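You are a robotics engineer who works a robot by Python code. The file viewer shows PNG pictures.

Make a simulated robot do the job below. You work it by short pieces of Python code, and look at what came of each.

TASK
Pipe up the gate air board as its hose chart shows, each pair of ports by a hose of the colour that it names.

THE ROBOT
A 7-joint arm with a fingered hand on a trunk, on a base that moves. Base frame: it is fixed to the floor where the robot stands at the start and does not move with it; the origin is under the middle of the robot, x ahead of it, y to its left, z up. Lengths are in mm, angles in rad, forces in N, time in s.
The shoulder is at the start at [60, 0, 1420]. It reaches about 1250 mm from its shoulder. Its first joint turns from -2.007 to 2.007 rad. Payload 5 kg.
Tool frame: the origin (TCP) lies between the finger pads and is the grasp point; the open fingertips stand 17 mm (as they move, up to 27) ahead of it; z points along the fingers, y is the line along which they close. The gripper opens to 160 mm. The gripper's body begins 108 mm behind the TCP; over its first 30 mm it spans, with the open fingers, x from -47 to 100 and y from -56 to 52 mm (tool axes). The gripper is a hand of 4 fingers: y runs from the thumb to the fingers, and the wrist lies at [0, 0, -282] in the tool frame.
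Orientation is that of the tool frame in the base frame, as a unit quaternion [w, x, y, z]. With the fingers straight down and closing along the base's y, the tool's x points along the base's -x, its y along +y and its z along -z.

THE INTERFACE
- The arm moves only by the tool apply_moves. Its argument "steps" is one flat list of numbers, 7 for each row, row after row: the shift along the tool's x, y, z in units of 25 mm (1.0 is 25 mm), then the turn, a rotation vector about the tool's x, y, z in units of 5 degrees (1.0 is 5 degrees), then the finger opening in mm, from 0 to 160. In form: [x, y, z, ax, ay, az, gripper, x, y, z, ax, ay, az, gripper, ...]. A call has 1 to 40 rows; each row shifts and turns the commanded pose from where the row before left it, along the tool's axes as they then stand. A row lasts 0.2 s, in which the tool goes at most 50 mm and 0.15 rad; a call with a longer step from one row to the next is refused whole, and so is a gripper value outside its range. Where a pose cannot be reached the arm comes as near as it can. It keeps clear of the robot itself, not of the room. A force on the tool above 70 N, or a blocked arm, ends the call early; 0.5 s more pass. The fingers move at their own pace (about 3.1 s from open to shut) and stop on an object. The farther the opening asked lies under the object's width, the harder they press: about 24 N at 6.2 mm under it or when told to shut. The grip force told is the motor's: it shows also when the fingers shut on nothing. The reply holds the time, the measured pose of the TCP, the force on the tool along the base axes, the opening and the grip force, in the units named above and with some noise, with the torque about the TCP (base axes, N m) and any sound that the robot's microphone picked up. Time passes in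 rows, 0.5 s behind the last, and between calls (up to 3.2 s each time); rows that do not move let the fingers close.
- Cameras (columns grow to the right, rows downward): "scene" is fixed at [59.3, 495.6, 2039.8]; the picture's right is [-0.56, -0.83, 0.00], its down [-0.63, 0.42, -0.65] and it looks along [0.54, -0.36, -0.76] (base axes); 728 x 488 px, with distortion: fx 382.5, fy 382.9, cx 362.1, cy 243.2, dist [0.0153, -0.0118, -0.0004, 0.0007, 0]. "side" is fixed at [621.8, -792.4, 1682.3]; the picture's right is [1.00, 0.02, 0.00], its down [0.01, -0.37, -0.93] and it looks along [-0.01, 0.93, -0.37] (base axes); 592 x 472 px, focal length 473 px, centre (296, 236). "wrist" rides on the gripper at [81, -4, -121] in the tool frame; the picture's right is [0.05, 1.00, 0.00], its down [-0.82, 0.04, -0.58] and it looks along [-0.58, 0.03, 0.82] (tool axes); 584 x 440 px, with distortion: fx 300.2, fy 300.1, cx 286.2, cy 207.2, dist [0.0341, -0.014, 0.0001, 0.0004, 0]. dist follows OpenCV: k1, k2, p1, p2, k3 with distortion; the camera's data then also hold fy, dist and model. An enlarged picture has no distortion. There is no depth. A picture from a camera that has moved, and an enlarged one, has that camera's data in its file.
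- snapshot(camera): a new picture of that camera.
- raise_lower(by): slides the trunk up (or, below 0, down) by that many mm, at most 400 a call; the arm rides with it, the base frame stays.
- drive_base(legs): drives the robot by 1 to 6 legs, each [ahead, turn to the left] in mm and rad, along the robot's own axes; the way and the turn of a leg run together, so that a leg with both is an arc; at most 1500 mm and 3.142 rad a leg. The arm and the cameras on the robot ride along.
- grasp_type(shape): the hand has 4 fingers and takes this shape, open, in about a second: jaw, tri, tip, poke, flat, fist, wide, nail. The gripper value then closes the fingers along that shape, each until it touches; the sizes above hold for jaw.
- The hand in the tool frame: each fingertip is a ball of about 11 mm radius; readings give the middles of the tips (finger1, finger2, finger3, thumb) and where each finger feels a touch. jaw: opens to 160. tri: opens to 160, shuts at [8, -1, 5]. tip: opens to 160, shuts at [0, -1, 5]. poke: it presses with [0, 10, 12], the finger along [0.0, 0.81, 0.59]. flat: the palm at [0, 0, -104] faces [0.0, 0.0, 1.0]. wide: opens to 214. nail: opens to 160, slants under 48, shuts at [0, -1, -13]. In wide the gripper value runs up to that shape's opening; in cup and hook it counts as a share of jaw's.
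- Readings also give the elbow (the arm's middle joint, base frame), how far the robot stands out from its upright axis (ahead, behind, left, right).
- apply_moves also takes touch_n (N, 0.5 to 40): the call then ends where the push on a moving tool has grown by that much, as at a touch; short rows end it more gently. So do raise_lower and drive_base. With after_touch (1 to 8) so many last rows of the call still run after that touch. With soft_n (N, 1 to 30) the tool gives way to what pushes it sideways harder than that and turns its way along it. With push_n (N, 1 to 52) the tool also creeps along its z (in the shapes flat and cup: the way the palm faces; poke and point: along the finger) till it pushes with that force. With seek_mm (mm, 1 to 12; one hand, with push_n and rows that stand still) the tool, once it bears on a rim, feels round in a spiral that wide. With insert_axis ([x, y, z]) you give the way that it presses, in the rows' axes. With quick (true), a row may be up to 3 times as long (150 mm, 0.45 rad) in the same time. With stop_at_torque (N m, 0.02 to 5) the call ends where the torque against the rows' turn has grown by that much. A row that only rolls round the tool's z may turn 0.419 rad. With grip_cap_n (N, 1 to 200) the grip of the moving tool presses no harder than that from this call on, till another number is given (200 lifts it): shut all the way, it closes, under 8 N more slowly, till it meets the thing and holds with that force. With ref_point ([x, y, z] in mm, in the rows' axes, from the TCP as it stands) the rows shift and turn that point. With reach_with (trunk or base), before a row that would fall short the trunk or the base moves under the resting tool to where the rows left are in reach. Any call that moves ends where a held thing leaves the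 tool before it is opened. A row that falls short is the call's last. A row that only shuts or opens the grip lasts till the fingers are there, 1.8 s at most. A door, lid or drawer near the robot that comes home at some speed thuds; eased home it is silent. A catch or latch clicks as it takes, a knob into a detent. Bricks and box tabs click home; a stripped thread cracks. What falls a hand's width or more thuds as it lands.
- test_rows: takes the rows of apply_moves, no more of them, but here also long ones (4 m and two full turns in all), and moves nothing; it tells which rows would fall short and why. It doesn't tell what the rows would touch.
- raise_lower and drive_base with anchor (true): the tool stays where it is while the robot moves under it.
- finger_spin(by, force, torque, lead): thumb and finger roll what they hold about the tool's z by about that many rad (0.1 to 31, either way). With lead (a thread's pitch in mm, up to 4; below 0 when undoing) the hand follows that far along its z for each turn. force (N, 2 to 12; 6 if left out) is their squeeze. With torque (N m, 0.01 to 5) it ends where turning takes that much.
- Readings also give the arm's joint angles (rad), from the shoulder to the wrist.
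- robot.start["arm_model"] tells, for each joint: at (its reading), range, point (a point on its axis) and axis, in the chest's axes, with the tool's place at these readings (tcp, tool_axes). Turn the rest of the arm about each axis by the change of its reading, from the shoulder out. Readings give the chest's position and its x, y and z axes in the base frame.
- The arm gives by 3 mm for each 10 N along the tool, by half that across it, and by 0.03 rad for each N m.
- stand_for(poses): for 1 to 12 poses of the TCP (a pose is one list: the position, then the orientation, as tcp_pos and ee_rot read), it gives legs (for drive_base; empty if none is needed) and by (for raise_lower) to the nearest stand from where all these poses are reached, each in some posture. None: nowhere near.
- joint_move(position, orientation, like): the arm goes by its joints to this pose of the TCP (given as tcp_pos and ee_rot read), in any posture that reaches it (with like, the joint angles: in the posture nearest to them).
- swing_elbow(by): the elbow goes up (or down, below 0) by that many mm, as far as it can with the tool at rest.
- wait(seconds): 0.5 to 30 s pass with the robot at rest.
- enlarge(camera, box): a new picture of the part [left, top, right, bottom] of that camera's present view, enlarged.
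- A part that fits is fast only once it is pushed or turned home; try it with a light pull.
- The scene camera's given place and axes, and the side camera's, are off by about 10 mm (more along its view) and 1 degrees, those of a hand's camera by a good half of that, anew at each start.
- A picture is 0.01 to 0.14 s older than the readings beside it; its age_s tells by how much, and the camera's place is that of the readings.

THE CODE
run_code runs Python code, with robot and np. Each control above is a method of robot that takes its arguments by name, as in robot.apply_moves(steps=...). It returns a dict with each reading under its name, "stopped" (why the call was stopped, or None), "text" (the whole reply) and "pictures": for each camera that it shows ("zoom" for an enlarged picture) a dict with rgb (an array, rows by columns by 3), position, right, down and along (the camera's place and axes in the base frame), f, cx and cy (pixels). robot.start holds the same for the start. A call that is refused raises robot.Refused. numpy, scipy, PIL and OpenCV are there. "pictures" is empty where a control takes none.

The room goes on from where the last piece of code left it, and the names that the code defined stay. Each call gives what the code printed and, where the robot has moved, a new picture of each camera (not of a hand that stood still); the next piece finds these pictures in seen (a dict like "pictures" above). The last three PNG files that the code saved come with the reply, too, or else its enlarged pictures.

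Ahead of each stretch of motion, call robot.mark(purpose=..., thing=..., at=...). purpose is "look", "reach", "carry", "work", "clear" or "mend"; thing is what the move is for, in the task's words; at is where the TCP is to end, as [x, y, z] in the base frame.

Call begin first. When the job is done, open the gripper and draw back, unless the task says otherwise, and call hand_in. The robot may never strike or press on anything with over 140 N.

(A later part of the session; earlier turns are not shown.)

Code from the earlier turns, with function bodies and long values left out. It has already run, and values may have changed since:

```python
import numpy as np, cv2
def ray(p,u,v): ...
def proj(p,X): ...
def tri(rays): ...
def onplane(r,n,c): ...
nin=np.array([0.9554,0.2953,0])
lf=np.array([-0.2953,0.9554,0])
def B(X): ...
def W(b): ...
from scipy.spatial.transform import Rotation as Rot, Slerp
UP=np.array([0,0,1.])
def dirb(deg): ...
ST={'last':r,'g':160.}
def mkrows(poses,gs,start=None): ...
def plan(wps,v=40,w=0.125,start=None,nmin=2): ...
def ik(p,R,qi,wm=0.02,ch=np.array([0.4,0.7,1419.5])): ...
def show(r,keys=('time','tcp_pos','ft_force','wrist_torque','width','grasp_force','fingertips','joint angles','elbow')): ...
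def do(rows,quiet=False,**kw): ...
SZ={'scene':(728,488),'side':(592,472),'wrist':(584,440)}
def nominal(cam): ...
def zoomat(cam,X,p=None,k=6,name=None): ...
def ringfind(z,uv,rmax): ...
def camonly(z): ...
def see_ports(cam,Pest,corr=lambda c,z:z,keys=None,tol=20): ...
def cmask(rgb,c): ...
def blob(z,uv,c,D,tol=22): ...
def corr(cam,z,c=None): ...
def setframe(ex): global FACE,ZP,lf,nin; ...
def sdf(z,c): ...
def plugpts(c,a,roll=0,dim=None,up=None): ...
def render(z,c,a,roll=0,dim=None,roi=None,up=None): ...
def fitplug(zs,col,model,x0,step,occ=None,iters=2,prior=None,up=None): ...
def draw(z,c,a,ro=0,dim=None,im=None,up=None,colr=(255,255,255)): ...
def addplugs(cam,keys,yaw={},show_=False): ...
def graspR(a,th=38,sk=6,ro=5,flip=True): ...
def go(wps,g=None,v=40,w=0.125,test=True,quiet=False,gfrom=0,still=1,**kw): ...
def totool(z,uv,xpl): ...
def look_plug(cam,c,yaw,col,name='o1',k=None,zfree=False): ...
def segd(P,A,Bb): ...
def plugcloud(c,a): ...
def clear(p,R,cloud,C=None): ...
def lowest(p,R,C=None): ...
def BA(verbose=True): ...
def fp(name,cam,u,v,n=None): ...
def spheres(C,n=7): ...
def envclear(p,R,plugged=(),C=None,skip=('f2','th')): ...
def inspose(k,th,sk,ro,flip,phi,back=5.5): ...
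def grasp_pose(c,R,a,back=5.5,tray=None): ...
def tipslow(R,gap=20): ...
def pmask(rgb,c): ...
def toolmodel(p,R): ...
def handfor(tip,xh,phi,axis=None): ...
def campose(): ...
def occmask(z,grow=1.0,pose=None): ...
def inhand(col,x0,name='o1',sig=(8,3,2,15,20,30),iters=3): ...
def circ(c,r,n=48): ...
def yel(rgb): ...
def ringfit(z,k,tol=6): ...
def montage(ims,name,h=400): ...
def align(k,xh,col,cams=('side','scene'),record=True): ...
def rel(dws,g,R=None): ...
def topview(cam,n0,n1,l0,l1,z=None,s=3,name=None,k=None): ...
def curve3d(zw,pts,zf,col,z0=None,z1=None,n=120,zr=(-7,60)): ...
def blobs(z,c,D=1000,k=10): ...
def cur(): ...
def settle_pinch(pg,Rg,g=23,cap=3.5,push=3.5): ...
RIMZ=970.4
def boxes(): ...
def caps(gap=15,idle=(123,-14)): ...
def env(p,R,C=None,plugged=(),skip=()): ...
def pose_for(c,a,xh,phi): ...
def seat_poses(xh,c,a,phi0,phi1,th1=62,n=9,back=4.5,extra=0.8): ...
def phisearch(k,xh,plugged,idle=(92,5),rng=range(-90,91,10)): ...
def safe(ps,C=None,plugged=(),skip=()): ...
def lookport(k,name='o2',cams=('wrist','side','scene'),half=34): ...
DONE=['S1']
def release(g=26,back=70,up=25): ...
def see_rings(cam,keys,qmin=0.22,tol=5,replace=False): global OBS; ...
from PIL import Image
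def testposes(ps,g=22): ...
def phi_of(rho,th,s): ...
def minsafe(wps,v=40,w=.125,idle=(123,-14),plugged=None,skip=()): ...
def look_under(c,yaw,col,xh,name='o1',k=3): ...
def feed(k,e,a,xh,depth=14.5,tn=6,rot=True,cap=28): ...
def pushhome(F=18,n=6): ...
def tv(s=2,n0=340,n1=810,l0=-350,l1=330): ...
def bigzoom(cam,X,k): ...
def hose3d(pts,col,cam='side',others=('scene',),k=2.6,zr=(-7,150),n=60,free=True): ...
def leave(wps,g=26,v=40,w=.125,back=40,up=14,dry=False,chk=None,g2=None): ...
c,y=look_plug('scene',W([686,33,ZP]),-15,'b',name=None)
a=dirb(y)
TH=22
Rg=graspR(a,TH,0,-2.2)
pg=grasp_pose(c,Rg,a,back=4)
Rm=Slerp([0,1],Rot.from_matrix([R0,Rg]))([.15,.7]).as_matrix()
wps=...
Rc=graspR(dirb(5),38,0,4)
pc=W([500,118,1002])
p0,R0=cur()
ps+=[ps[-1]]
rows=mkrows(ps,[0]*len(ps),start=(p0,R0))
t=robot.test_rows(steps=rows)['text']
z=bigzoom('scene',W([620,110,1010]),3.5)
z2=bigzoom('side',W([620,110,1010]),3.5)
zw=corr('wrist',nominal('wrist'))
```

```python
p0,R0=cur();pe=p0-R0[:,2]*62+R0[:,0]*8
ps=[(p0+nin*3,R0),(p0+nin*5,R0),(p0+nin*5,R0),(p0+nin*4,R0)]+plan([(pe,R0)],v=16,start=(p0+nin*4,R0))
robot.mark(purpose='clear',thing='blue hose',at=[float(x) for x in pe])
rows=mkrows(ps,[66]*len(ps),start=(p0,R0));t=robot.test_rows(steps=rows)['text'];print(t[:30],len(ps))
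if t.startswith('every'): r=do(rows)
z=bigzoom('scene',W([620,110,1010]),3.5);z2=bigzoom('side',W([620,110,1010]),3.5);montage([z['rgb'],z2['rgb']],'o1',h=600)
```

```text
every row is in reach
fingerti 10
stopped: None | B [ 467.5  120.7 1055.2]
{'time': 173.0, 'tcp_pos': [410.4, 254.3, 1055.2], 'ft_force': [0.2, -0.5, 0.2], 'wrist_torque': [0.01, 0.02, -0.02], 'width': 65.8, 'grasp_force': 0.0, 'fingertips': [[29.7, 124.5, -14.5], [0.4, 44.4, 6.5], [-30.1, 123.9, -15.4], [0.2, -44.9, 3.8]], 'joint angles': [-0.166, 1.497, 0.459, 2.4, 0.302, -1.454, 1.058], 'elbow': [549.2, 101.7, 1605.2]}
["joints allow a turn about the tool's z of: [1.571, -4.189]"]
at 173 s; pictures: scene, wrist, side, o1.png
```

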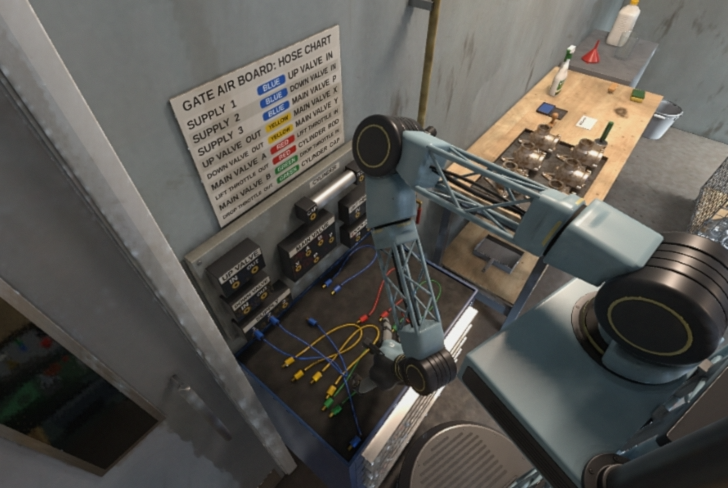

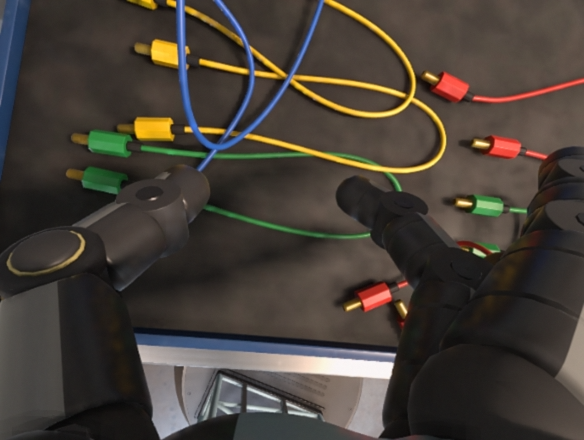

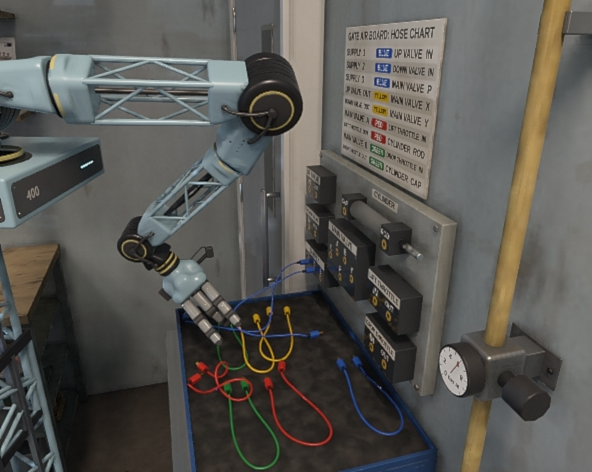

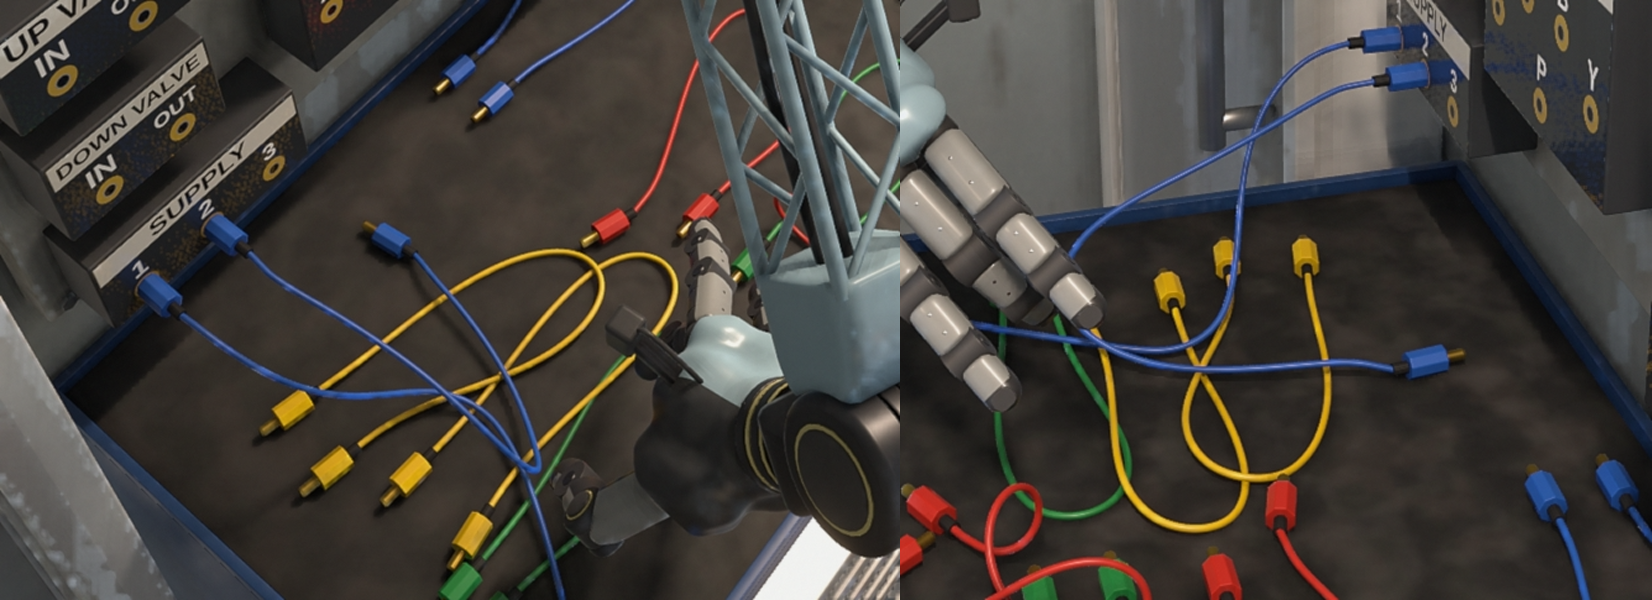

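```python
def find(col,n,l,yaw,cams=('scene','side')):
    o=[look_plug(cam,W([n,l,ZP]),yaw,col,name=None) for cam in cams];return o[0]
def prepick(c,y,TH,via,g=22,h=24,v=40,thing='hose plug',col='b',dry=False):
    a=dirb(y);Rg=graspR(a,TH,0,-2.2);pg=grasp_pose(c,Rg,a,back=4);p0,R0=cur()
    wps=[(W(b),Slerp([0,1],Rot.from_matrix([R0,Rg]))(u).as_matrix()) for b,u in via]+[(pg+UP*h,Rg)]
    ms=minsafe(wps,v=v);print('path',ms,'at grasp',env(pg+UP*4,Rg,caps(gap=g),DONE,skip=()))
    if dry or ms[2][0]<6: print('not moved');return None
    robot.mark(purpose='reach',thing=thing,at=[float(x) for x in pg])
    r=go(wps,g=g,v=v)
    if r: return look_plug('wrist',c,y,col)
c,y=find('b',697,91,8)
TH=26
o=prepick(c,y,TH,[([520,78,1066],.3),([630,80,1045],.8)],thing='blue hose (plug for DOWN VALVE IN)')
```

```text
scene plug [705.5  86.6   4.7] moved [ 8.5 -4.4] fit 73
side plug [706.3  86.2   7.6] moved [ 9.3 -4.8] fit 36
path (9, 8, (1.7, 'cam/main')) at grasp {'f2': (6.7, 'tray'), 'th': (8.2, 'tray'), 'f1': (32.2, 'tray'), 'f3': (5.9, 'tray'), 'cam': (14.6, 'main'), 'palm': (51.1, 'sup')}
not moved
at 173 s; pictures: 843_zoom.png, 845_zoom.png
```

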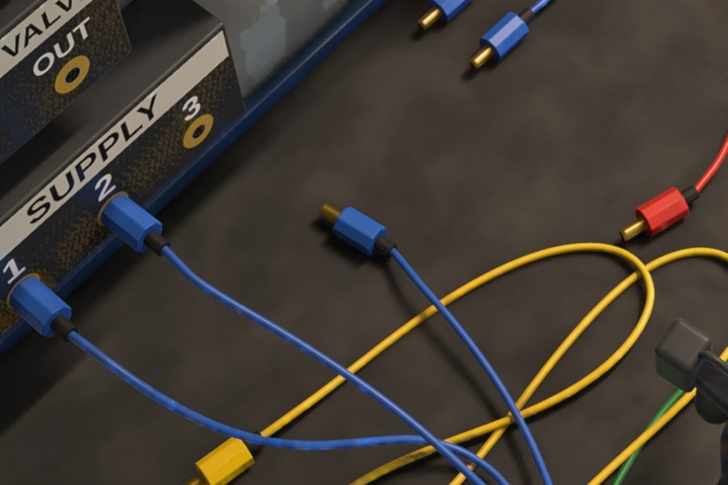

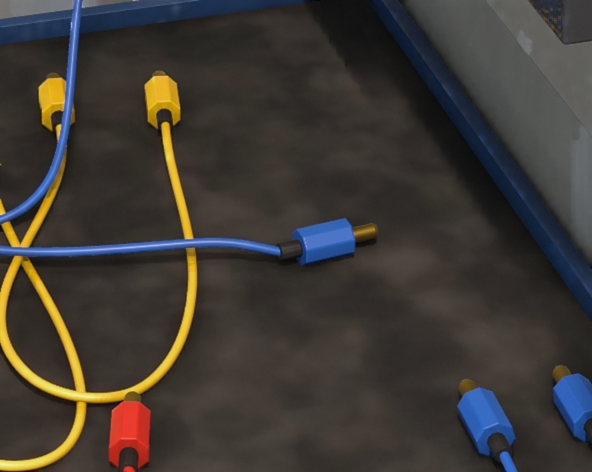

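```python
def cmask(rgb,c):
    hsv=cv2.cvtColor(cv2.GaussianBlur(rgb,(0,0),0.7),cv2.COLOR_RGB2HSV).astype(int);H,Sa,Va=hsv[...,0],hsv[...,1],hsv[...,2]
    if c=='r': m=((H<7)|(H>170))&(Sa>125)&(Va>70)
    if c=='b': m=(H>102)&(H<124)&(Sa>95)&(Va>85)
    if c=='g': m=(H>45)&(H<88)&(Sa>80)&(Va>45)
    if c=='y': m=(H>17)&(H<32)&(Sa>140)&(Va>100)
    return m.astype(np.uint8)
def tiles(cam,lo,hi,k=3):
    pc=corr(cam,nominal(cam));cs=np.array([W([a,b,c]) for a in(lo[0],hi[0]) for b in(lo[1],hi[1]) for c in(lo[2],hi[2])]);uv=proj(pc,cs);w,h=SZ[cam]
    x0,y0=np.maximum(uv.min(0),0);x1,y1=np.minimum(uv.max(0),[w,h]);nx=int(np.ceil((x1-x0)/(w/k)));ny=int(np.ceil((y1-y0)/(h/k)));o=[]
    for i in range(nx):
        for j in range(ny):
            bx=[int(max(0,x0+(x1-x0)*i/nx-3)),int(max(0,y0+(y1-y0)*j/ny-3)),int(min(w,x0+(x1-x0)*(i+1)/nx+3)),int(min(h,y0+(y1-y0)*(j+1)/ny+3))]
            o.append(corr(cam,robot.enlarge(camera=cam,box=bx)['pictures']['zoom']))
    return o
def inmask(zs,ms,X):
    hit=np.zeros(len(X),bool);vis=np.zeros(len(X),bool)
    for z,m in zip(zs,ms):
        uv=np.atleast_2d(proj(z,X)).astype(int);ok=(uv[:,0]>=0)&(uv[:,1]>=0)&(uv[:,0]<m.shape[1])&(uv[:,1]<m.shape[0])&((X-z['position'])@z['along']>10)
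        hit[ok]|=m[uv[ok,1],uv[ok,0]]>0;vis|=ok
    return hit,vis
def hoses(cols='bygr',lo=(366,-335,962),hi=(735,310,1400),name='o1'):
    ta=tiles('side',lo,hi);tb=tiles('scene',lo,hi);out={}
    for col in cols:
        mb=[cv2.dilate(cmask(z['rgb'],col),np.ones((2,2),np.uint8)) for z in tb];pts=[]
        for z in ta:
            m=cmask(z['rgb'],col);v,u=np.nonzero(cv2.erode(m,np.ones((2,2),np.uint8))[::2,::2]);u=u*2+.5;v=v*2+.5
            d=np.outer((u-z['cx'])/z['f'],z['right'])+np.outer((v-z['cy'])/z['f'],z['down'])+z['along'];d/=np.linalg.norm(d,axis=1)[:,None]
            X=(z['position']+d[:,None]*np.arange(650,1650,2.)[None,:,None]).reshape(-1,3);b=np.stack([X@nin,X@lf,X[:,2]],1)
            X=X[((b>lo)&(b<hi)).all(1)]
            if len(X): pts.append(X[inmask(tb,mb,X)[0]])
        X=np.vstack(pts) if pts else np.zeros((0,3));out[col]=np.unique(np.round(X/3),axis=0)*3
    return out
def plotclouds(HC,name='o1',poses=(),s=1.5):
    im=np.zeros((int(470*s),int(1160*s),3),np.uint8);CO={'b':(80,120,255),'y':(255,220,0),'g':(0,200,0),'r':(255,60,60)}
    f1=lambda b:(int((335-b[1])*s),int((810-b[0])*s));f2=lambda b:(int((690+b[0]-345)*s),int((1420-b[2])*s))
    for v in range(-300,1500,50):
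        if v<=300: cv2.line(im,f1([810,v]),f1([340,v]),(40,40,40));cv2.putText(im,str(v),f1([345,v+10]),0,.35,(200,200,200))
        if 350<=v<=800: cv2.line(im,f1([v,335]),f1([v,-345]),(40,40,40));cv2.putText(im,str(v),f1([v,335]),0,.35,(200,200,200));cv2.line(im,f2([v,0,950]),f2([v,0,1420]),(40,40,40));cv2.putText(im,str(v),f2([v,0,952]),0,.35,(200,200,200))
        if 1000<=v<=1400: cv2.line(im,f2([350,0,v]),f2([810,0,v]),(40,40,40));cv2.putText(im,str(v),f2([350,0,v]),0,.35,(200,200,200))
    for p,R in poses:
        for k,v in caps().items():
            for A,Bb,rr in v:
                for f in (f1,f2): cv2.line(im,f(B(p+R@A)),f(B(p+R@Bb)),(90,90,90),int(2*rr*s))
    for c,X in HC.items():
        for x in X:
            b=B(x);cv2.circle(im,f1(b),1,CO[c],-1);cv2.circle(im,f2(b),1,CO[c],-1)
    Image.fromarray(im).save(name+'.png')
import time;t=time.time();HC=hoses(hi=(735,310,1130));print({k:len(v) for k,v in HC.items()},time.time()-t);plotclouds(HC)
```

```text
{'b': 5445, 'y': 6230, 'g': 2761, 'r': 2794} 13.843773126602173
at 173 s; pictures: o1.png
```

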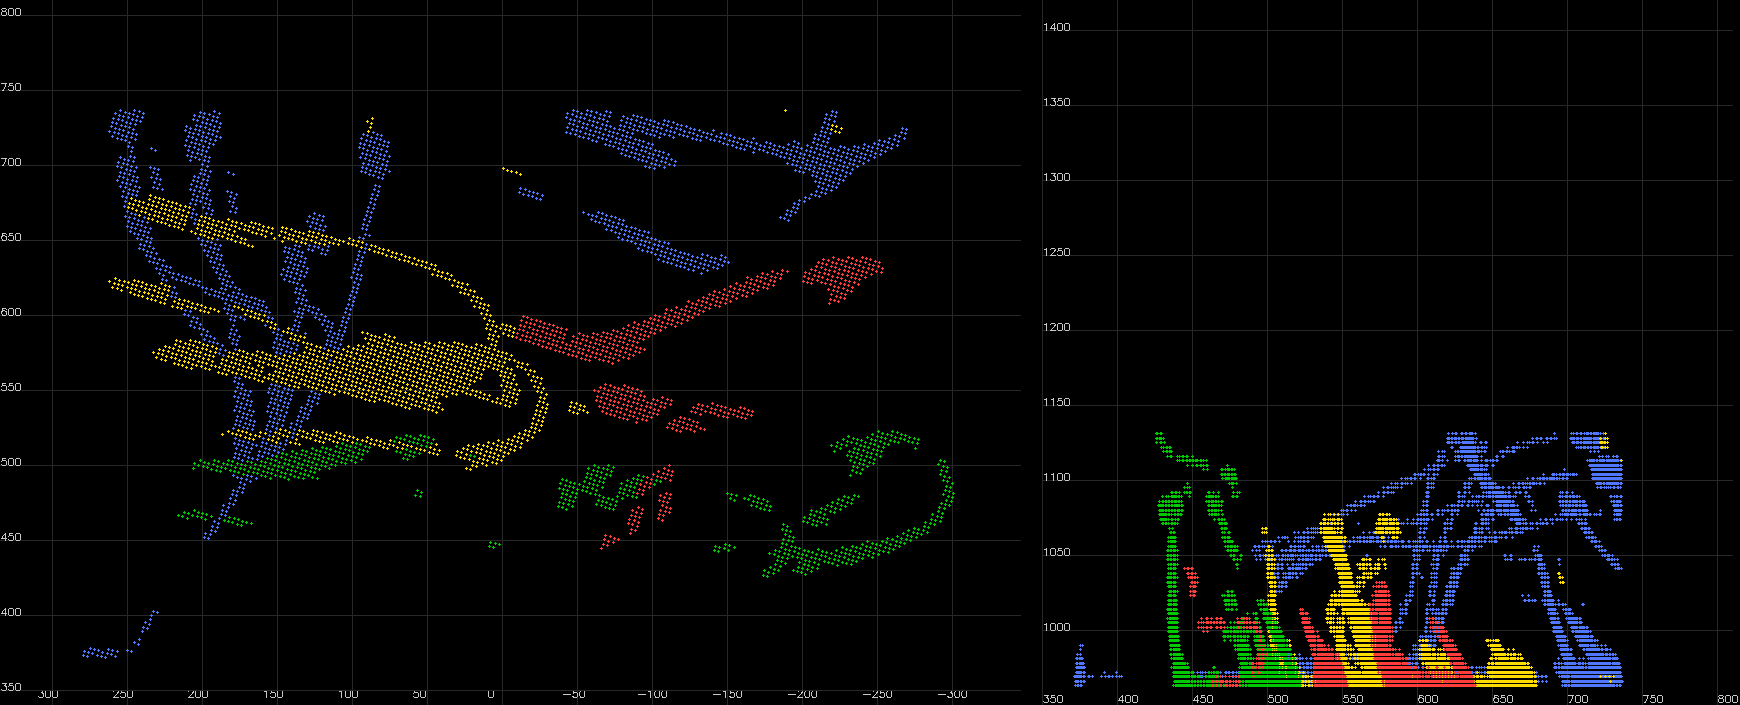

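```python
def prepick(c,y,TH,via,g=22,h=24,v=40,thing='hose plug',col='b',dry=False,bk=0):
    a=dirb(y);Rg=graspR(a,TH,0,-2.2);pg=grasp_pose(c,Rg,a,back=4);p0,R0=cur()
    wps=[(W(b),Slerp([0,1],Rot.from_matrix([R0,Rg]))(u).as_matrix()) for b,u in via]+[(pg+UP*h-a*bk,Rg)]
    ms=minsafe(wps,v=v);print('path',ms,'at grasp',env(pg+UP*4,Rg,caps(gap=g),DONE,skip=()))
    if dry or ms[2][0]<6: print('not moved');return None
    robot.mark(purpose='reach',thing=thing,at=[float(x) for x in pg])
    r=go(wps,g=g,v=v)
    if r: return look_plug('wrist',c,y,col)
c=W([706,86.4,ZP]);y=6;TH=28
o=prepick(c,y,TH,[([520,76,1070],.3),([630,76,1040],.8)],thing='blue hose (plug for DOWN VALVE IN)',bk=8,h=22)
```

```text
path (8, 7, (14.4, 'cam/main')) at grasp {'f2': (6.7, 'tray'), 'th': (8.2, 'tray'), 'f1': (32.8, 'tray'), 'f3': (4.7, 'tray'), 'cam': (17.1, 'main'), 'palm': (55.6, 'sup')}
stopped: None | B [ 692.3   86.1 1002.4]
{'time': 175.3, 'tcp_pos': [635.3, 288.2, 1002.4], 'ft_force': [0.0, 0.2, 0.4], 'wrist_torque': [-0.02, 0.02, -0.02], 'width': 20.9, 'grasp_force': 0.0, 'fingertips': [[29.5, 116.7, -7.7], [0.2, 22.1, 6.2], [-29.8, 122.6, -13.0], [0.0, -23.8, 3.8]], 'joint angles': [-0.068, 1.356, 0.412, 1.915, 0.368, -0.621, 0.881], 'elbow': [554.5, 51.0, 1675.1]}
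["joints allow a turn about the tool's z of: [2.269, -4.363]"]
err [0.5 1.4 1.2] [-0.09 -0.23  0.02]
wrist plug [706.   86.9   6.2] moved [-0.   0.5] fit 10
at 175 s; pictures: scene, wrist, side, o1.png
```

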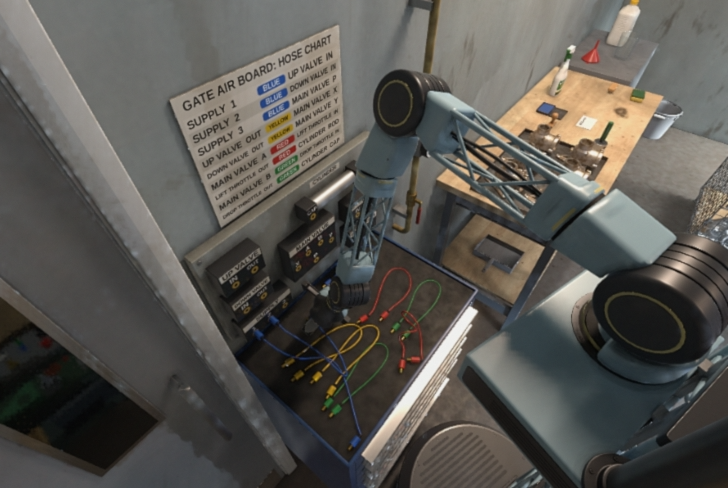

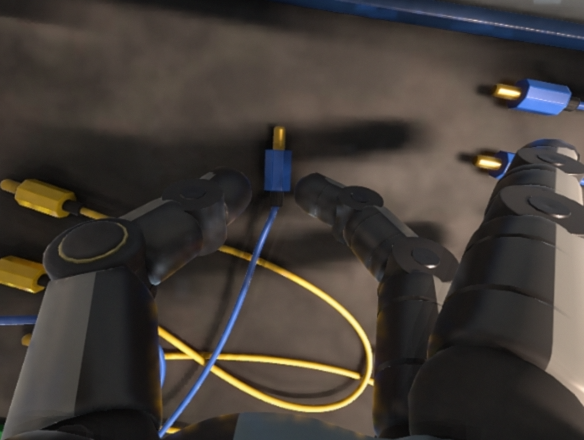

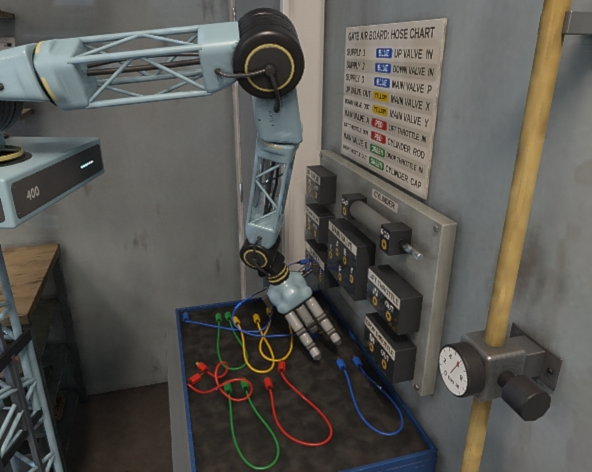

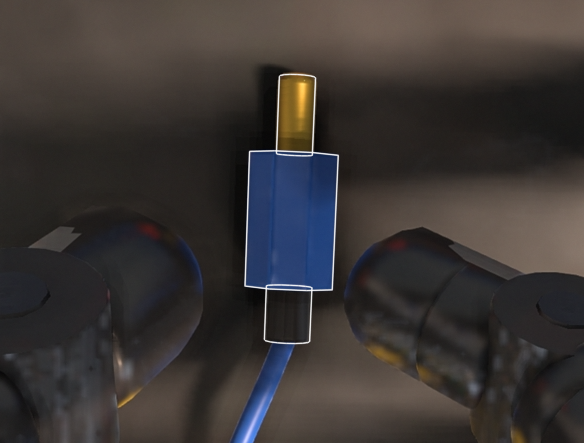

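```python
def pinch(c,y,TH,g=22,cap=4):
    a=dirb(y);Rg=graspR(a,TH,0,-2.2);pg=grasp_pose(c,Rg,a,back=4)
    r=settle_pinch(pg,Rg,g=g,cap=cap);p,R=cur();ct=R.T@(c-p);at=R.T@a
    xh=np.r_[ct[0],0.3,ct[2],np.degrees(np.arctan2(at[2],at[0])),0,0];print('xh',xh.round(1),ct.round(1));return (xh if r['width']>5 else None)
def rot_between(R0,R1,u): return Slerp([0,1],Rot.from_matrix([R0,R1]))(u).as_matrix()
c2,y2=o;xh=pinch(c2,y2,TH)
if xh is not None:
    p,R=cur();cr=W([556,317.5,RIMZ+8.4]);ph,Rh=pose_for(cr+UP*7,nin,xh,-10)
    wps=[(p+W([-5,0,14]),R),(W([650,95,1030]),rot_between(R,Rh,.2)),(W([565,135,1100]),rot_between(R,Rh,.5)),(W([540,240,1118]),rot_between(R,Rh,.9)),(W([548,315,1085]),Rh),(ph,Rh)]
    ms=minsafe(wps,v=26,idle=(105,0));print(ms)
    robot.mark(purpose='carry',thing='blue hose plug: onto the tray rim to deepen the grip',at=[float(x) for x in ph])
    r=go(wps,g=0,v=26,w=.07)
    xh=inhand('b',xh,sig=(4,2,2,10,8,30))
```

```text
stopped: None | B [701.9  84.9 979.6]
{'time': 178.7, 'tcp_pos': [644.8, 289.9, 979.6], 'ft_force': [0.9, -1.9, 4.0], 'wrist_torque': [-0.34, -0.06, 0.03], 'width': 9.6, 'grasp_force': 4.0, 'fingertips': [[30.4, 116.3, -7.9], [-0.2, 15.9, 5.6], [-30.4, 118.7, -9.4], [0.3, -17.0, 4.2]], 'joint angles': [-0.068, 1.398, 0.405, 1.862, 0.353, -0.599, 0.873], 'elbow': [559.7, 50.4, 1658.1]}
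['mean force: [0.2, -0.63, 2.98]', 'touch: [-, [-1.8, 9.1, 10.2], [-34.1, 117.5, -0.3], [-2.3, -7.4, 8.6]]', "joints allow a turn about the tool's z of: [2.094, -4.189]"]
xh [ 0.7  0.3 14.7 27.8  0.   0. ] [ 0.7 -0.9 14.7]
(20, 0, (-4.1, 'f3/tray'))
stopped: stopped in row 4: the held thing left the tool; the commanded pose is now the measured one | B [ 688.6   87.5 1001.4]
{'time': 179.8, 'tcp_pos': [631.4, 288.4, 1001.4], 'ft_force': [0.9, 0.2, -0.3], 'wrist_torque': [0.05, 0.06, 0.01], 'width': 0.3, 'grasp_force': 2.2, 'fingertips': [[29.7, 124.2, -13.8], [-0.4, 11.6, 5.7], [-30.5, 123.9, -14.7], [0.1, -12.0, 3.4]], 'joint angles': [-0.075, 1.353, 0.408, 1.925, 0.384, -0.627, 0.876], 'elbow': [553.4, 52.9, 1677.9]}
["joints allow a turn about the tool's z of: [2.094, -4.538]", 'stopped in row 4: the held thing left the tool; the commanded pose is now the measured one']
err [ 140.1 -232.5    3.1] [10.94  4.13  5.77]
in hand [ 4.7 -1.1 17.  35.7 -2.9 -1.9] fit 42 tip [725.6  92.1 985.2] pitch -8.0 yaw 9.2
at 180 s; pictures: scene, wrist, side, o1.png
```

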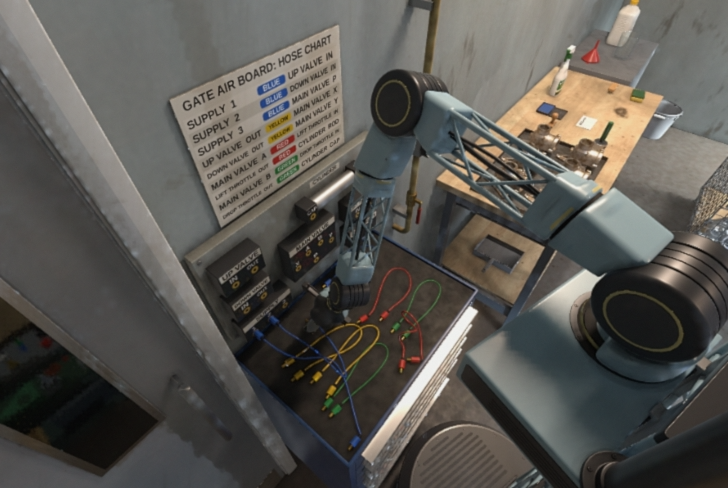

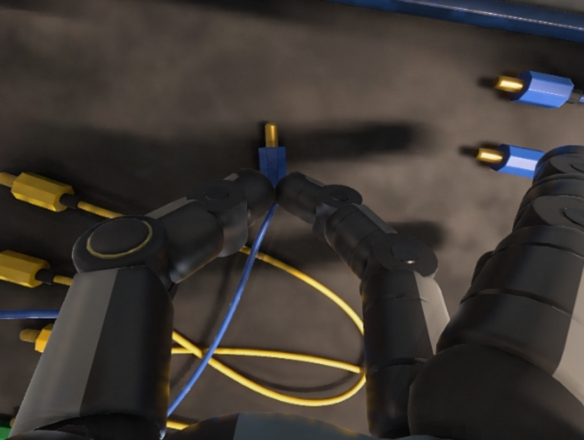

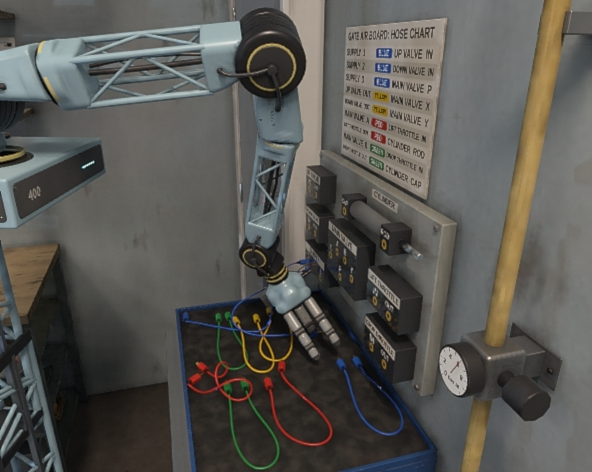

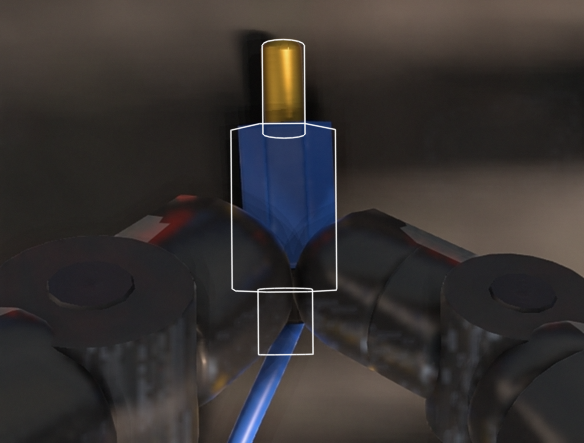

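```python
c2,y2=look_plug('wrist',c2,y2,'b')
for th in (12,15,18,21):
  for dy in (0,-7):
    a=dirb(y2+dy);Rg=graspR(a,th,0,-2.2);pg=grasp_pose(c2,Rg,a,back=4)
    print(th,dy,env(pg,Rg,caps(gap=22),DONE)['cam'],env(pg+UP*10,Rg,caps(gap=22),DONE)['cam'],env(pg+UP*10,Rg,caps(gap=22),DONE)['palm'],lowest(pg,Rg)['f3'],lowest(pg,Rg,caps(idle=(107,-1.5)))['f3'],B(pg+Rg@[86,-4,-125]).round(0))
```

```text
wrist plug [702.8  88.5  11.4] moved [-3.2  1.6] fit 9
12 0 (1.6, 'sup') (1.6, 'sup') (21.7, 'sup') 9.9 -3.1 [ 755.   97. 1119.]
12 -7 (8.1, 'sup') (8.1, 'sup') (20.6, 'sup') 9.9 -3.1 [ 756.   91. 1119.]
15 0 (3.2, 'sup') (3.2, 'sup') (28.9, 'sup') 8.3 -4.6 [ 748.   96. 1122.]
15 -7 (8.7, 'sup') (8.7, 'sup') (27.6, 'sup') 8.3 -4.6 [ 748.   90. 1122.]
18 0 (4.9, 'sup') (4.9, 'sup') (36.0, 'sup') 6.7 -6.0 [ 740.   94. 1125.]
18 -7 (9.4, 'sup') (8.2, 'main') (34.6, 'sup') 6.7 -6.0 [ 740.   90. 1125.]
21 0 (7.4, 'sup') (7.0, 'main') (43.1, 'sup') 5.0 -7.5 [ 732.   93. 1127.]
21 -7 (10.8, 'sup') (6.9, 'main') (41.5, 'sup') 5.0 -7.5 [ 733.   89. 1127.]
at 180 s; pictures: o1.png
```

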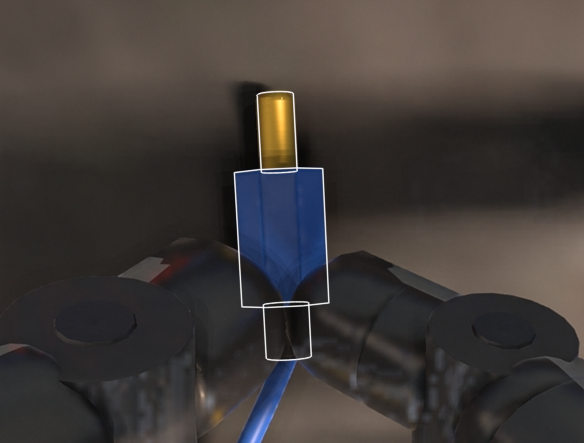

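```python
TH=17;yg=y2-5;a=dirb(yg);Rg=graspR(a,TH,0,-2.2);pg=grasp_pose(c2,Rg,a,back=4);p0,R0=cur()
wps=[(p0+W([2,0,-5]),R0),(W([694,88.5,989]),rot_between(R0,Rg,.4)),(pg+UP*4,Rg)]
print([env(p_,R_,caps(gap=22),DONE)['cam'] for p_,R_ in plan(wps,v=6,w=.06)])
robot.mark(purpose='mend',thing='blue hose plug: grip it again',at=[float(x) for x in pg])
ps=[(p0,R0)]+plan(wps,v=6,w=.06,start=(p0,R0));ps+=[(pg+UP*2.5,Rg)]
r=do(mkrows(ps,[23]*len(ps),start=(p0,R0)),quiet=True)
dn=[float(x) for x in Rg.T@(-UP)]
r=do([0,0,0,0,0,0,23]*4+[0,0,0,0,0,0,0],push_n=3.5,insert_axis=dn,grip_cap_n=4)
p,R=cur();ct=R.T@(c2-p);at=R.T@a;xh=np.r_[ct[0],0.3,ct[2],np.degrees(np.arctan2(at[2],at[0])),0,0];print(xh.round(1))
xh=inhand('b',xh,sig=(4,2,2,10,8,30))
```

```text
[(16.4, 'main'), (14.8, 'main'), (10.3, 'main'), (8.5, 'sup'), (7.8, 'sup'), (7.8, 'sup')]
stopped: None | B [695.8  90.9 979.4]
{'time': 184.4, 'tcp_pos': [637.2, 293.8, 979.4], 'ft_force': [-0.1, 0.8, 1.7], 'wrist_torque': [0.03, 0.01, -0.01], 'width': 11.6, 'grasp_force': 2.8, 'fingertips': [[29.3, 117.1, -8.4], [-0.1, 16.1, 6.6], [-29.4, 115.4, -7.6], [0.4, -17.0, 4.1]], 'joint angles': [-0.213, 1.321, 0.276, 1.789, 0.614, -0.307, 0.789], 'elbow': [539.2, 118.5, 1691.3]}
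['mean force: [0.65, -0.81, 3.22]', 'touch: [-, [-1.4, 8.2, 7.6], -, [-0.6, -8.1, 8.9]]', "joints allow a turn about the tool's z of: [3.142, -5.585]"]
[ 4.8  0.3 13.2 17.1  0.   0. ]
in hand [ 2.3 -1.1 13.4 21.8 -0.9 11. ] fit 65 tip [725.5  95.5 965.4] pitch -4.7 yaw 7.5
at 184 s; pictures: scene, wrist, side, o1.png
```

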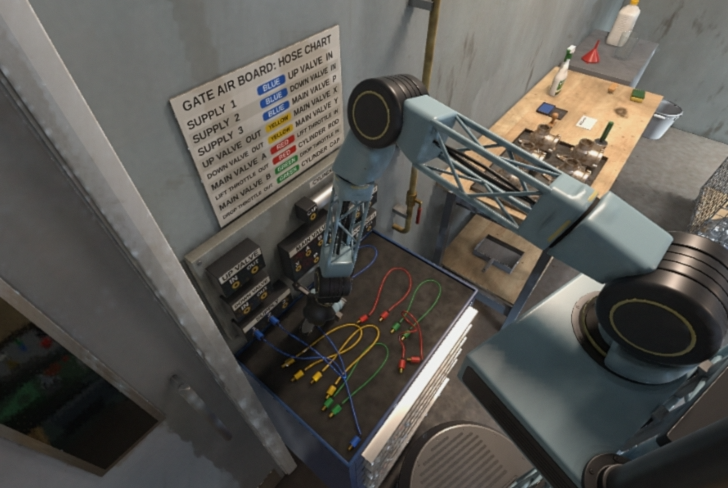

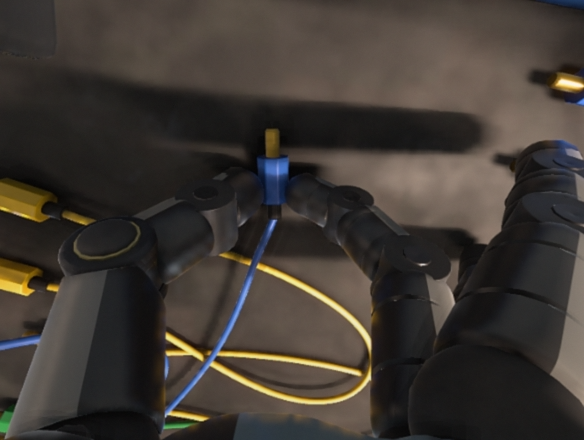

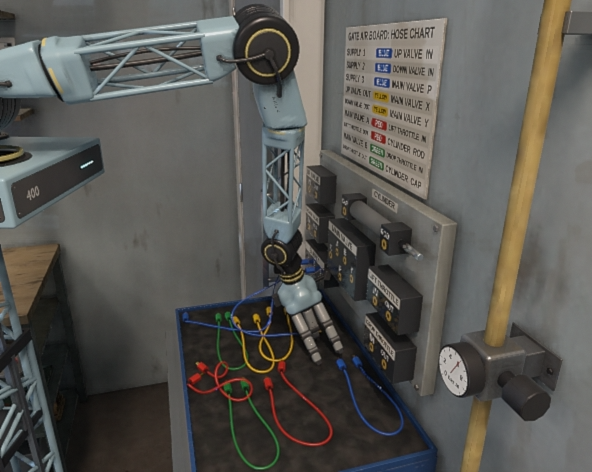

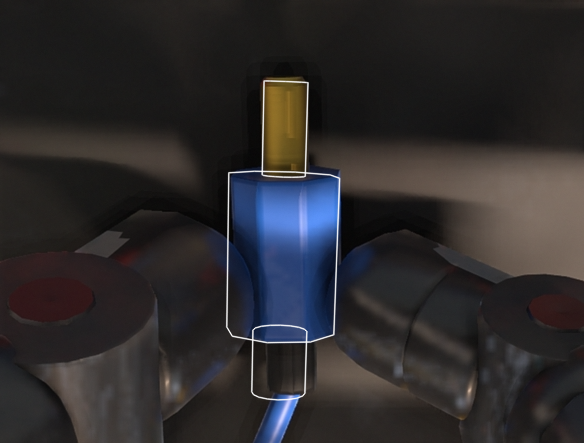

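```python
xh=np.array([2.3,-.6,12.9,18,-1,0])
p,R=cur();cr=W([556,317.5,RIMZ+8.4]);ph,Rh=pose_for(cr+UP*7,nin,xh,-10)
wps=[(p+W([-3,-1,9]),R),(W([668,88,997]),R),(W([630,95,1030]),rot_between(R,Rh,.2)),(W([560,135,1100]),rot_between(R,Rh,.5)),(W([538,240,1118]),rot_between(R,Rh,.9)),(W([548,315,1085]),Rh),(ph,Rh)]
ps=plan(wps[:2],v=7,w=.07)[:-1];ps+=plan(wps[2:],v=26,w=.07,start=ps[-1]);ps+=[ps[-1]]
print([env(p_,R_,caps(gap=15),DONE)['cam'][0] for p_,R_ in ps])
rows=mkrows(ps,[0]*len(ps));t=robot.test_rows(steps=rows)['text'];print(t[:30],len(ps))
robot.mark(purpose='carry',thing='blue hose plug: onto the tray rim to deepen the grip',at=[float(x) for x in ph])
if t.startswith('every'):
    r=do(rows);xh=inhand('b',xh,sig=(4,2,2,10,8,30))
```

```text
[6.6, 7.2, 7.6, 6.4, 9.2, 13.0, 15.5, 28.2, 48.6, 69.1, 90.1, 106.5, 118.5, 128.6, 136.2, 140.4, 128.6, 111.5, 96.1, 88.8, 87.4, 86.8, 86.3, 86.1, 86.0, 86.0]
every row is in reach
fingerti 26
stopped: stopped in row 9: the force on the tool passed its limit at 77 N (the readings are from after the stop); the commanded pose is now the measured one | B [676.   81.7 986.6]
{'time': 186.6, 'tcp_pos': [621.1, 279.2, 986.6], 'ft_force': [-2.3, -1.5, -2.9], 'wrist_torque': [0.2, -0.24, 0.0], 'width': 8.5, 'grasp_force': 3.9, 'fingertips': [[30.0, 106.0, -0.6], [-0.1, 15.7, 6.5], [-29.8, 105.6, -0.1], [0.9, -15.4, 4.1]], 'joint angles': [-0.356, 1.265, 0.122, 1.792, 0.805, -0.147, 0.745], 'elbow': [516.1, 178.8, 1716.7]}
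['touch: [-, [-2.6, 6.3, 9.0], -, [-2.2, -5.4, 7.9]]', "joints allow a turn about the tool's z of: [3.316, -6.283]", 'stops so far: 1, the hardest at 77 N', 'stopped in row 9: the force on the tool passed its limit at 77 N (the readings are from after the stop); the commanded pose is now the measured one']
in hand [ 0.5 -1.8 10.9 16.8 -2.3 24.9] fit 82 tip [698.9  89.1 975. ] pitch -6.3 yaw 7.9
at 187 s; hardest force stop 77 N; pictures: scene, wrist, side, o1.png
```

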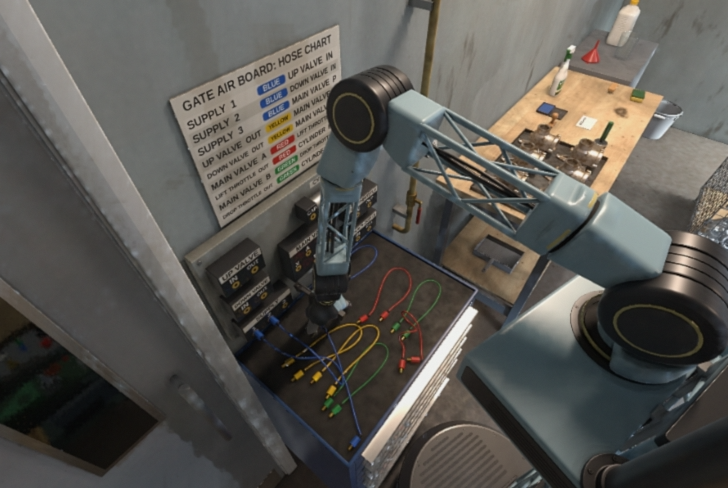

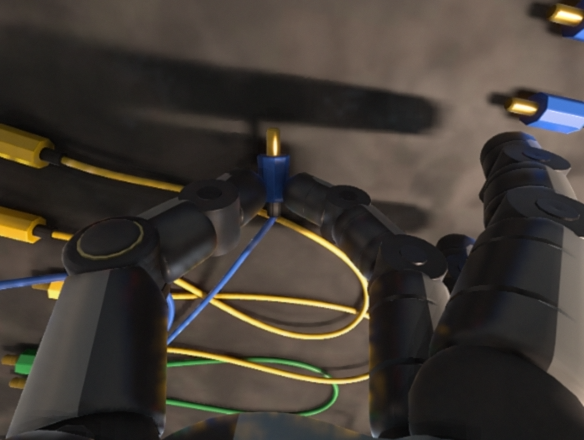

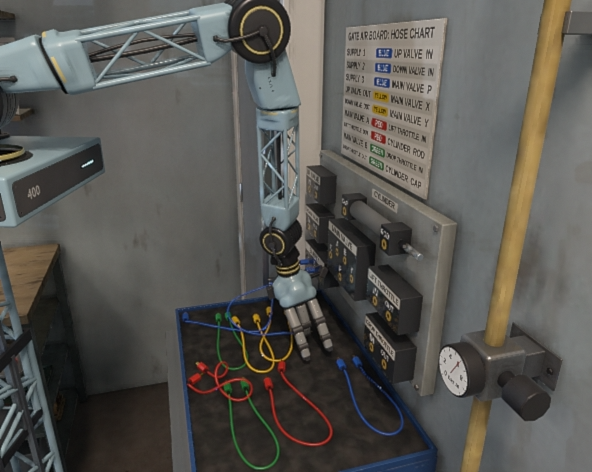

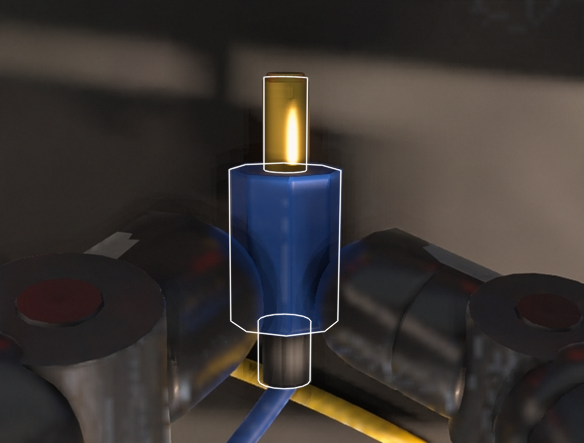

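```python
p,R=cur();print(B(p).round(1),'z axis',B(R[:,2]).round(3),'x',B(R[:,0]).round(3),'cam',B(p+R@[86,-4,-125]).round(1));print(env(p,R,caps(),DONE));print(ST['last']['text'])
X=p+R@[70,0,-130]
z=bigzoom('scene',X,6);z2=bigzoom('side',X,6)
ims=[]
for zz in (z,z2):
    im=(255*(zz['rgb']/255.)**.7).astype(np.uint8);u=proj(zz,p+R@[86,-4,-125]);s=zz['f']/((X-zz['position'])@zz['along']);cv2.circle(im,(int(u[0]),int(u[1])),int(16*s),(0,255,255),1)
    lo,hi=boxes()['main'];cs=np.array([W([lo[0],lo[1],lo[2]]),W([lo[0],hi[1],lo[2]]),W([lo[0],hi[1],hi[2]])]);cv2.polylines(im,[proj(zz,cs).astype(np.int32)],False,(255,0,255),1);ims.append(im)
montage(ims,'o1',h=640)
```

```text
[679.2  80.6 986.7] z axis [ 0.227  0.028 -0.973] x [0.969 0.095 0.229] cam [ 733.8   89.3 1128.1]
{'f2': (10.4, 'tray'), 'th': (10.5, 'tray'), 'f1': (34.7, 'tray'), 'f3': (21.0, 'tray'), 'cam': (10.1, 'sup'), 'palm': (42.3, 'sup')}
time: 186.6
tcp_pos: [621.1, 279.2, 986.6]
ee_rot: [-0.023, 0.976, 0.196, 0.089]
ft_force: [-2.3, -1.5, -2.9]
wrist_torque: [0.2, -0.24, 0.0]
width: 8.5
grasp_force: 3.9
shape: tip
fingertips: [[30.0, 106.0, -0.6], [-0.1, 15.7, 6.5], [-29.8, 105.6, -0.1], [0.9, -15.4, 4.1]]
touch: [-, [-2.6, 6.3, 9.0], -, [-2.2, -5.4, 7.9]]
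joint angles: [-0.356, 1.265, 0.122, 1.792, 0.805, -0.147, 0.745]
elbow: [516.1, 178.8, 1716.7]
joints allow a turn about the tool's z of: [3.316, -6.283]
trunk travel left (down, up): [-962.0, 28.0]
robot x, y, heading: [0.5, 3.3, -0.005]
stands out: [704.0, 310.0, 350.0, 350.0]
chest position: [1.9, 0.4, 1608.2]
chest axes: [[1.0, 0.0002, -0.0014], [-0.0002, 1.0, -0.0008], [0.0014, 0.0008, 1.0]]
stops so far: 1, the hardest at 77 N
stopped in row 9: the force on the tool passed its limit at 77 N (the readings are from after the stop); the commanded pose is now the measured one
at 187 s; pictures: o1.png
```

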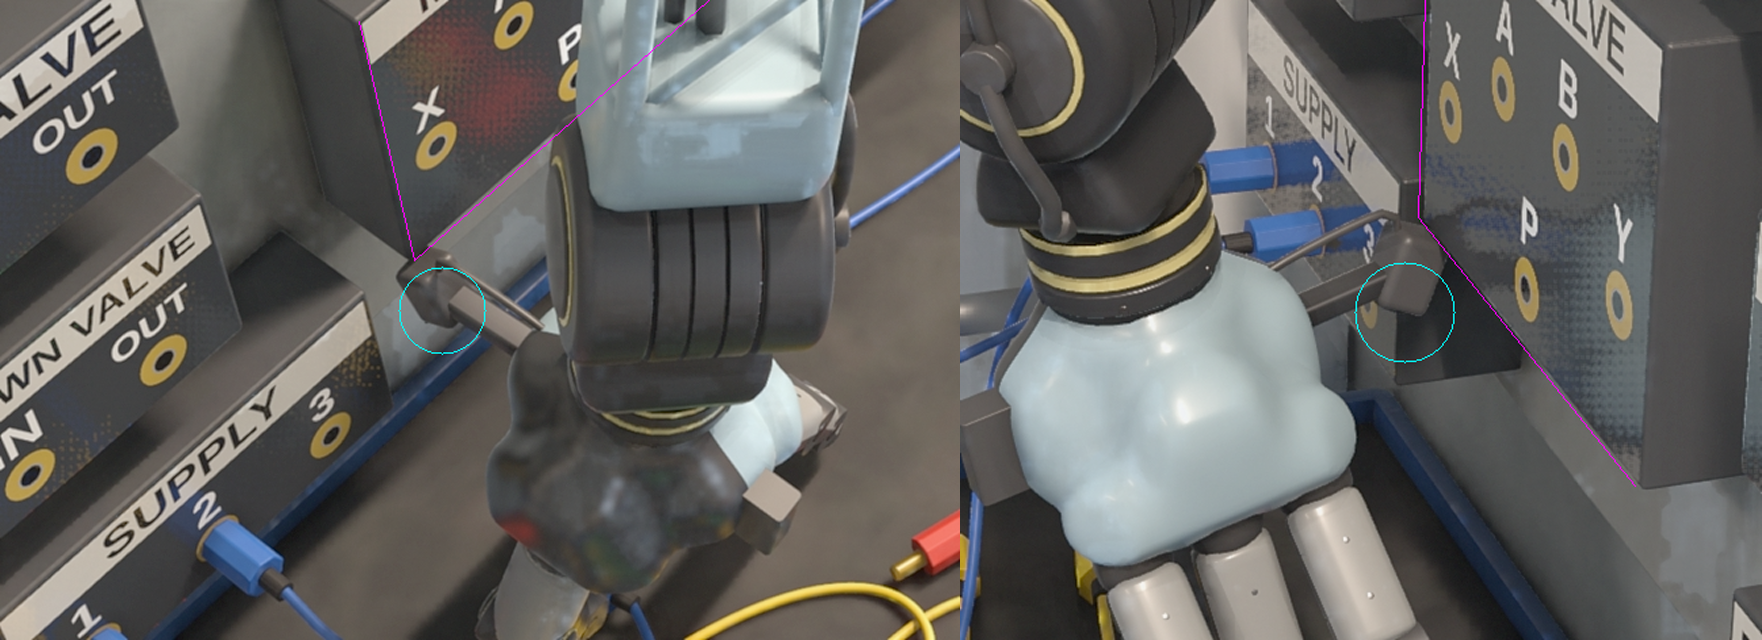

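```python
s1=z['rgb'].shape[0]/640;s2=z2['rgb'].shape[0]/640;w1=int(z['rgb'].shape[1]/s1)
Xc,res=tri([ray(z,432*s1,286*s1),ray(z2,(1408-w1)*s2,268*s2)]);print(B(Xc).round(1),res,'tool',(R.T@(Xc-p)).round(1))
X=Xc;z=bigzoom('scene',X,14);z2=bigzoom('side',X,14)
fw=np.array([-0.58,0.03,0.82]);rt=np.array([0.05,1,0]);dn_=np.array([-0.82,0.04,-0.58]);c0=np.array([81,-4,-121.])
ims=[]
for zz in (z,z2):
    im=(255*(zz['rgb']/255.)**.6).astype(np.uint8)
    cs=np.array([c0+fw*a_+rt*b_+dn_*d_ for a_ in(-5,-27) for b_ in(-12,12) for d_ in(-12,12)]);uv=proj(zz,p+cs@R.T).astype(int)
    for i in range(8):
        for j in (1,2,4):
            if i^j>i: cv2.line(im,tuple(map(int,uv[i])),tuple(map(int,uv[i^j])),(0,255,255),1)
    ims.append(im)
montage(ims,'o1',h=560)
```

```text
[ 734.9   90.4 1143.3] [0.4740171516893787, 0.47401715168890685] tool [  90.7   -5.  -139.6]
at 187 s; pictures: o1.png
```

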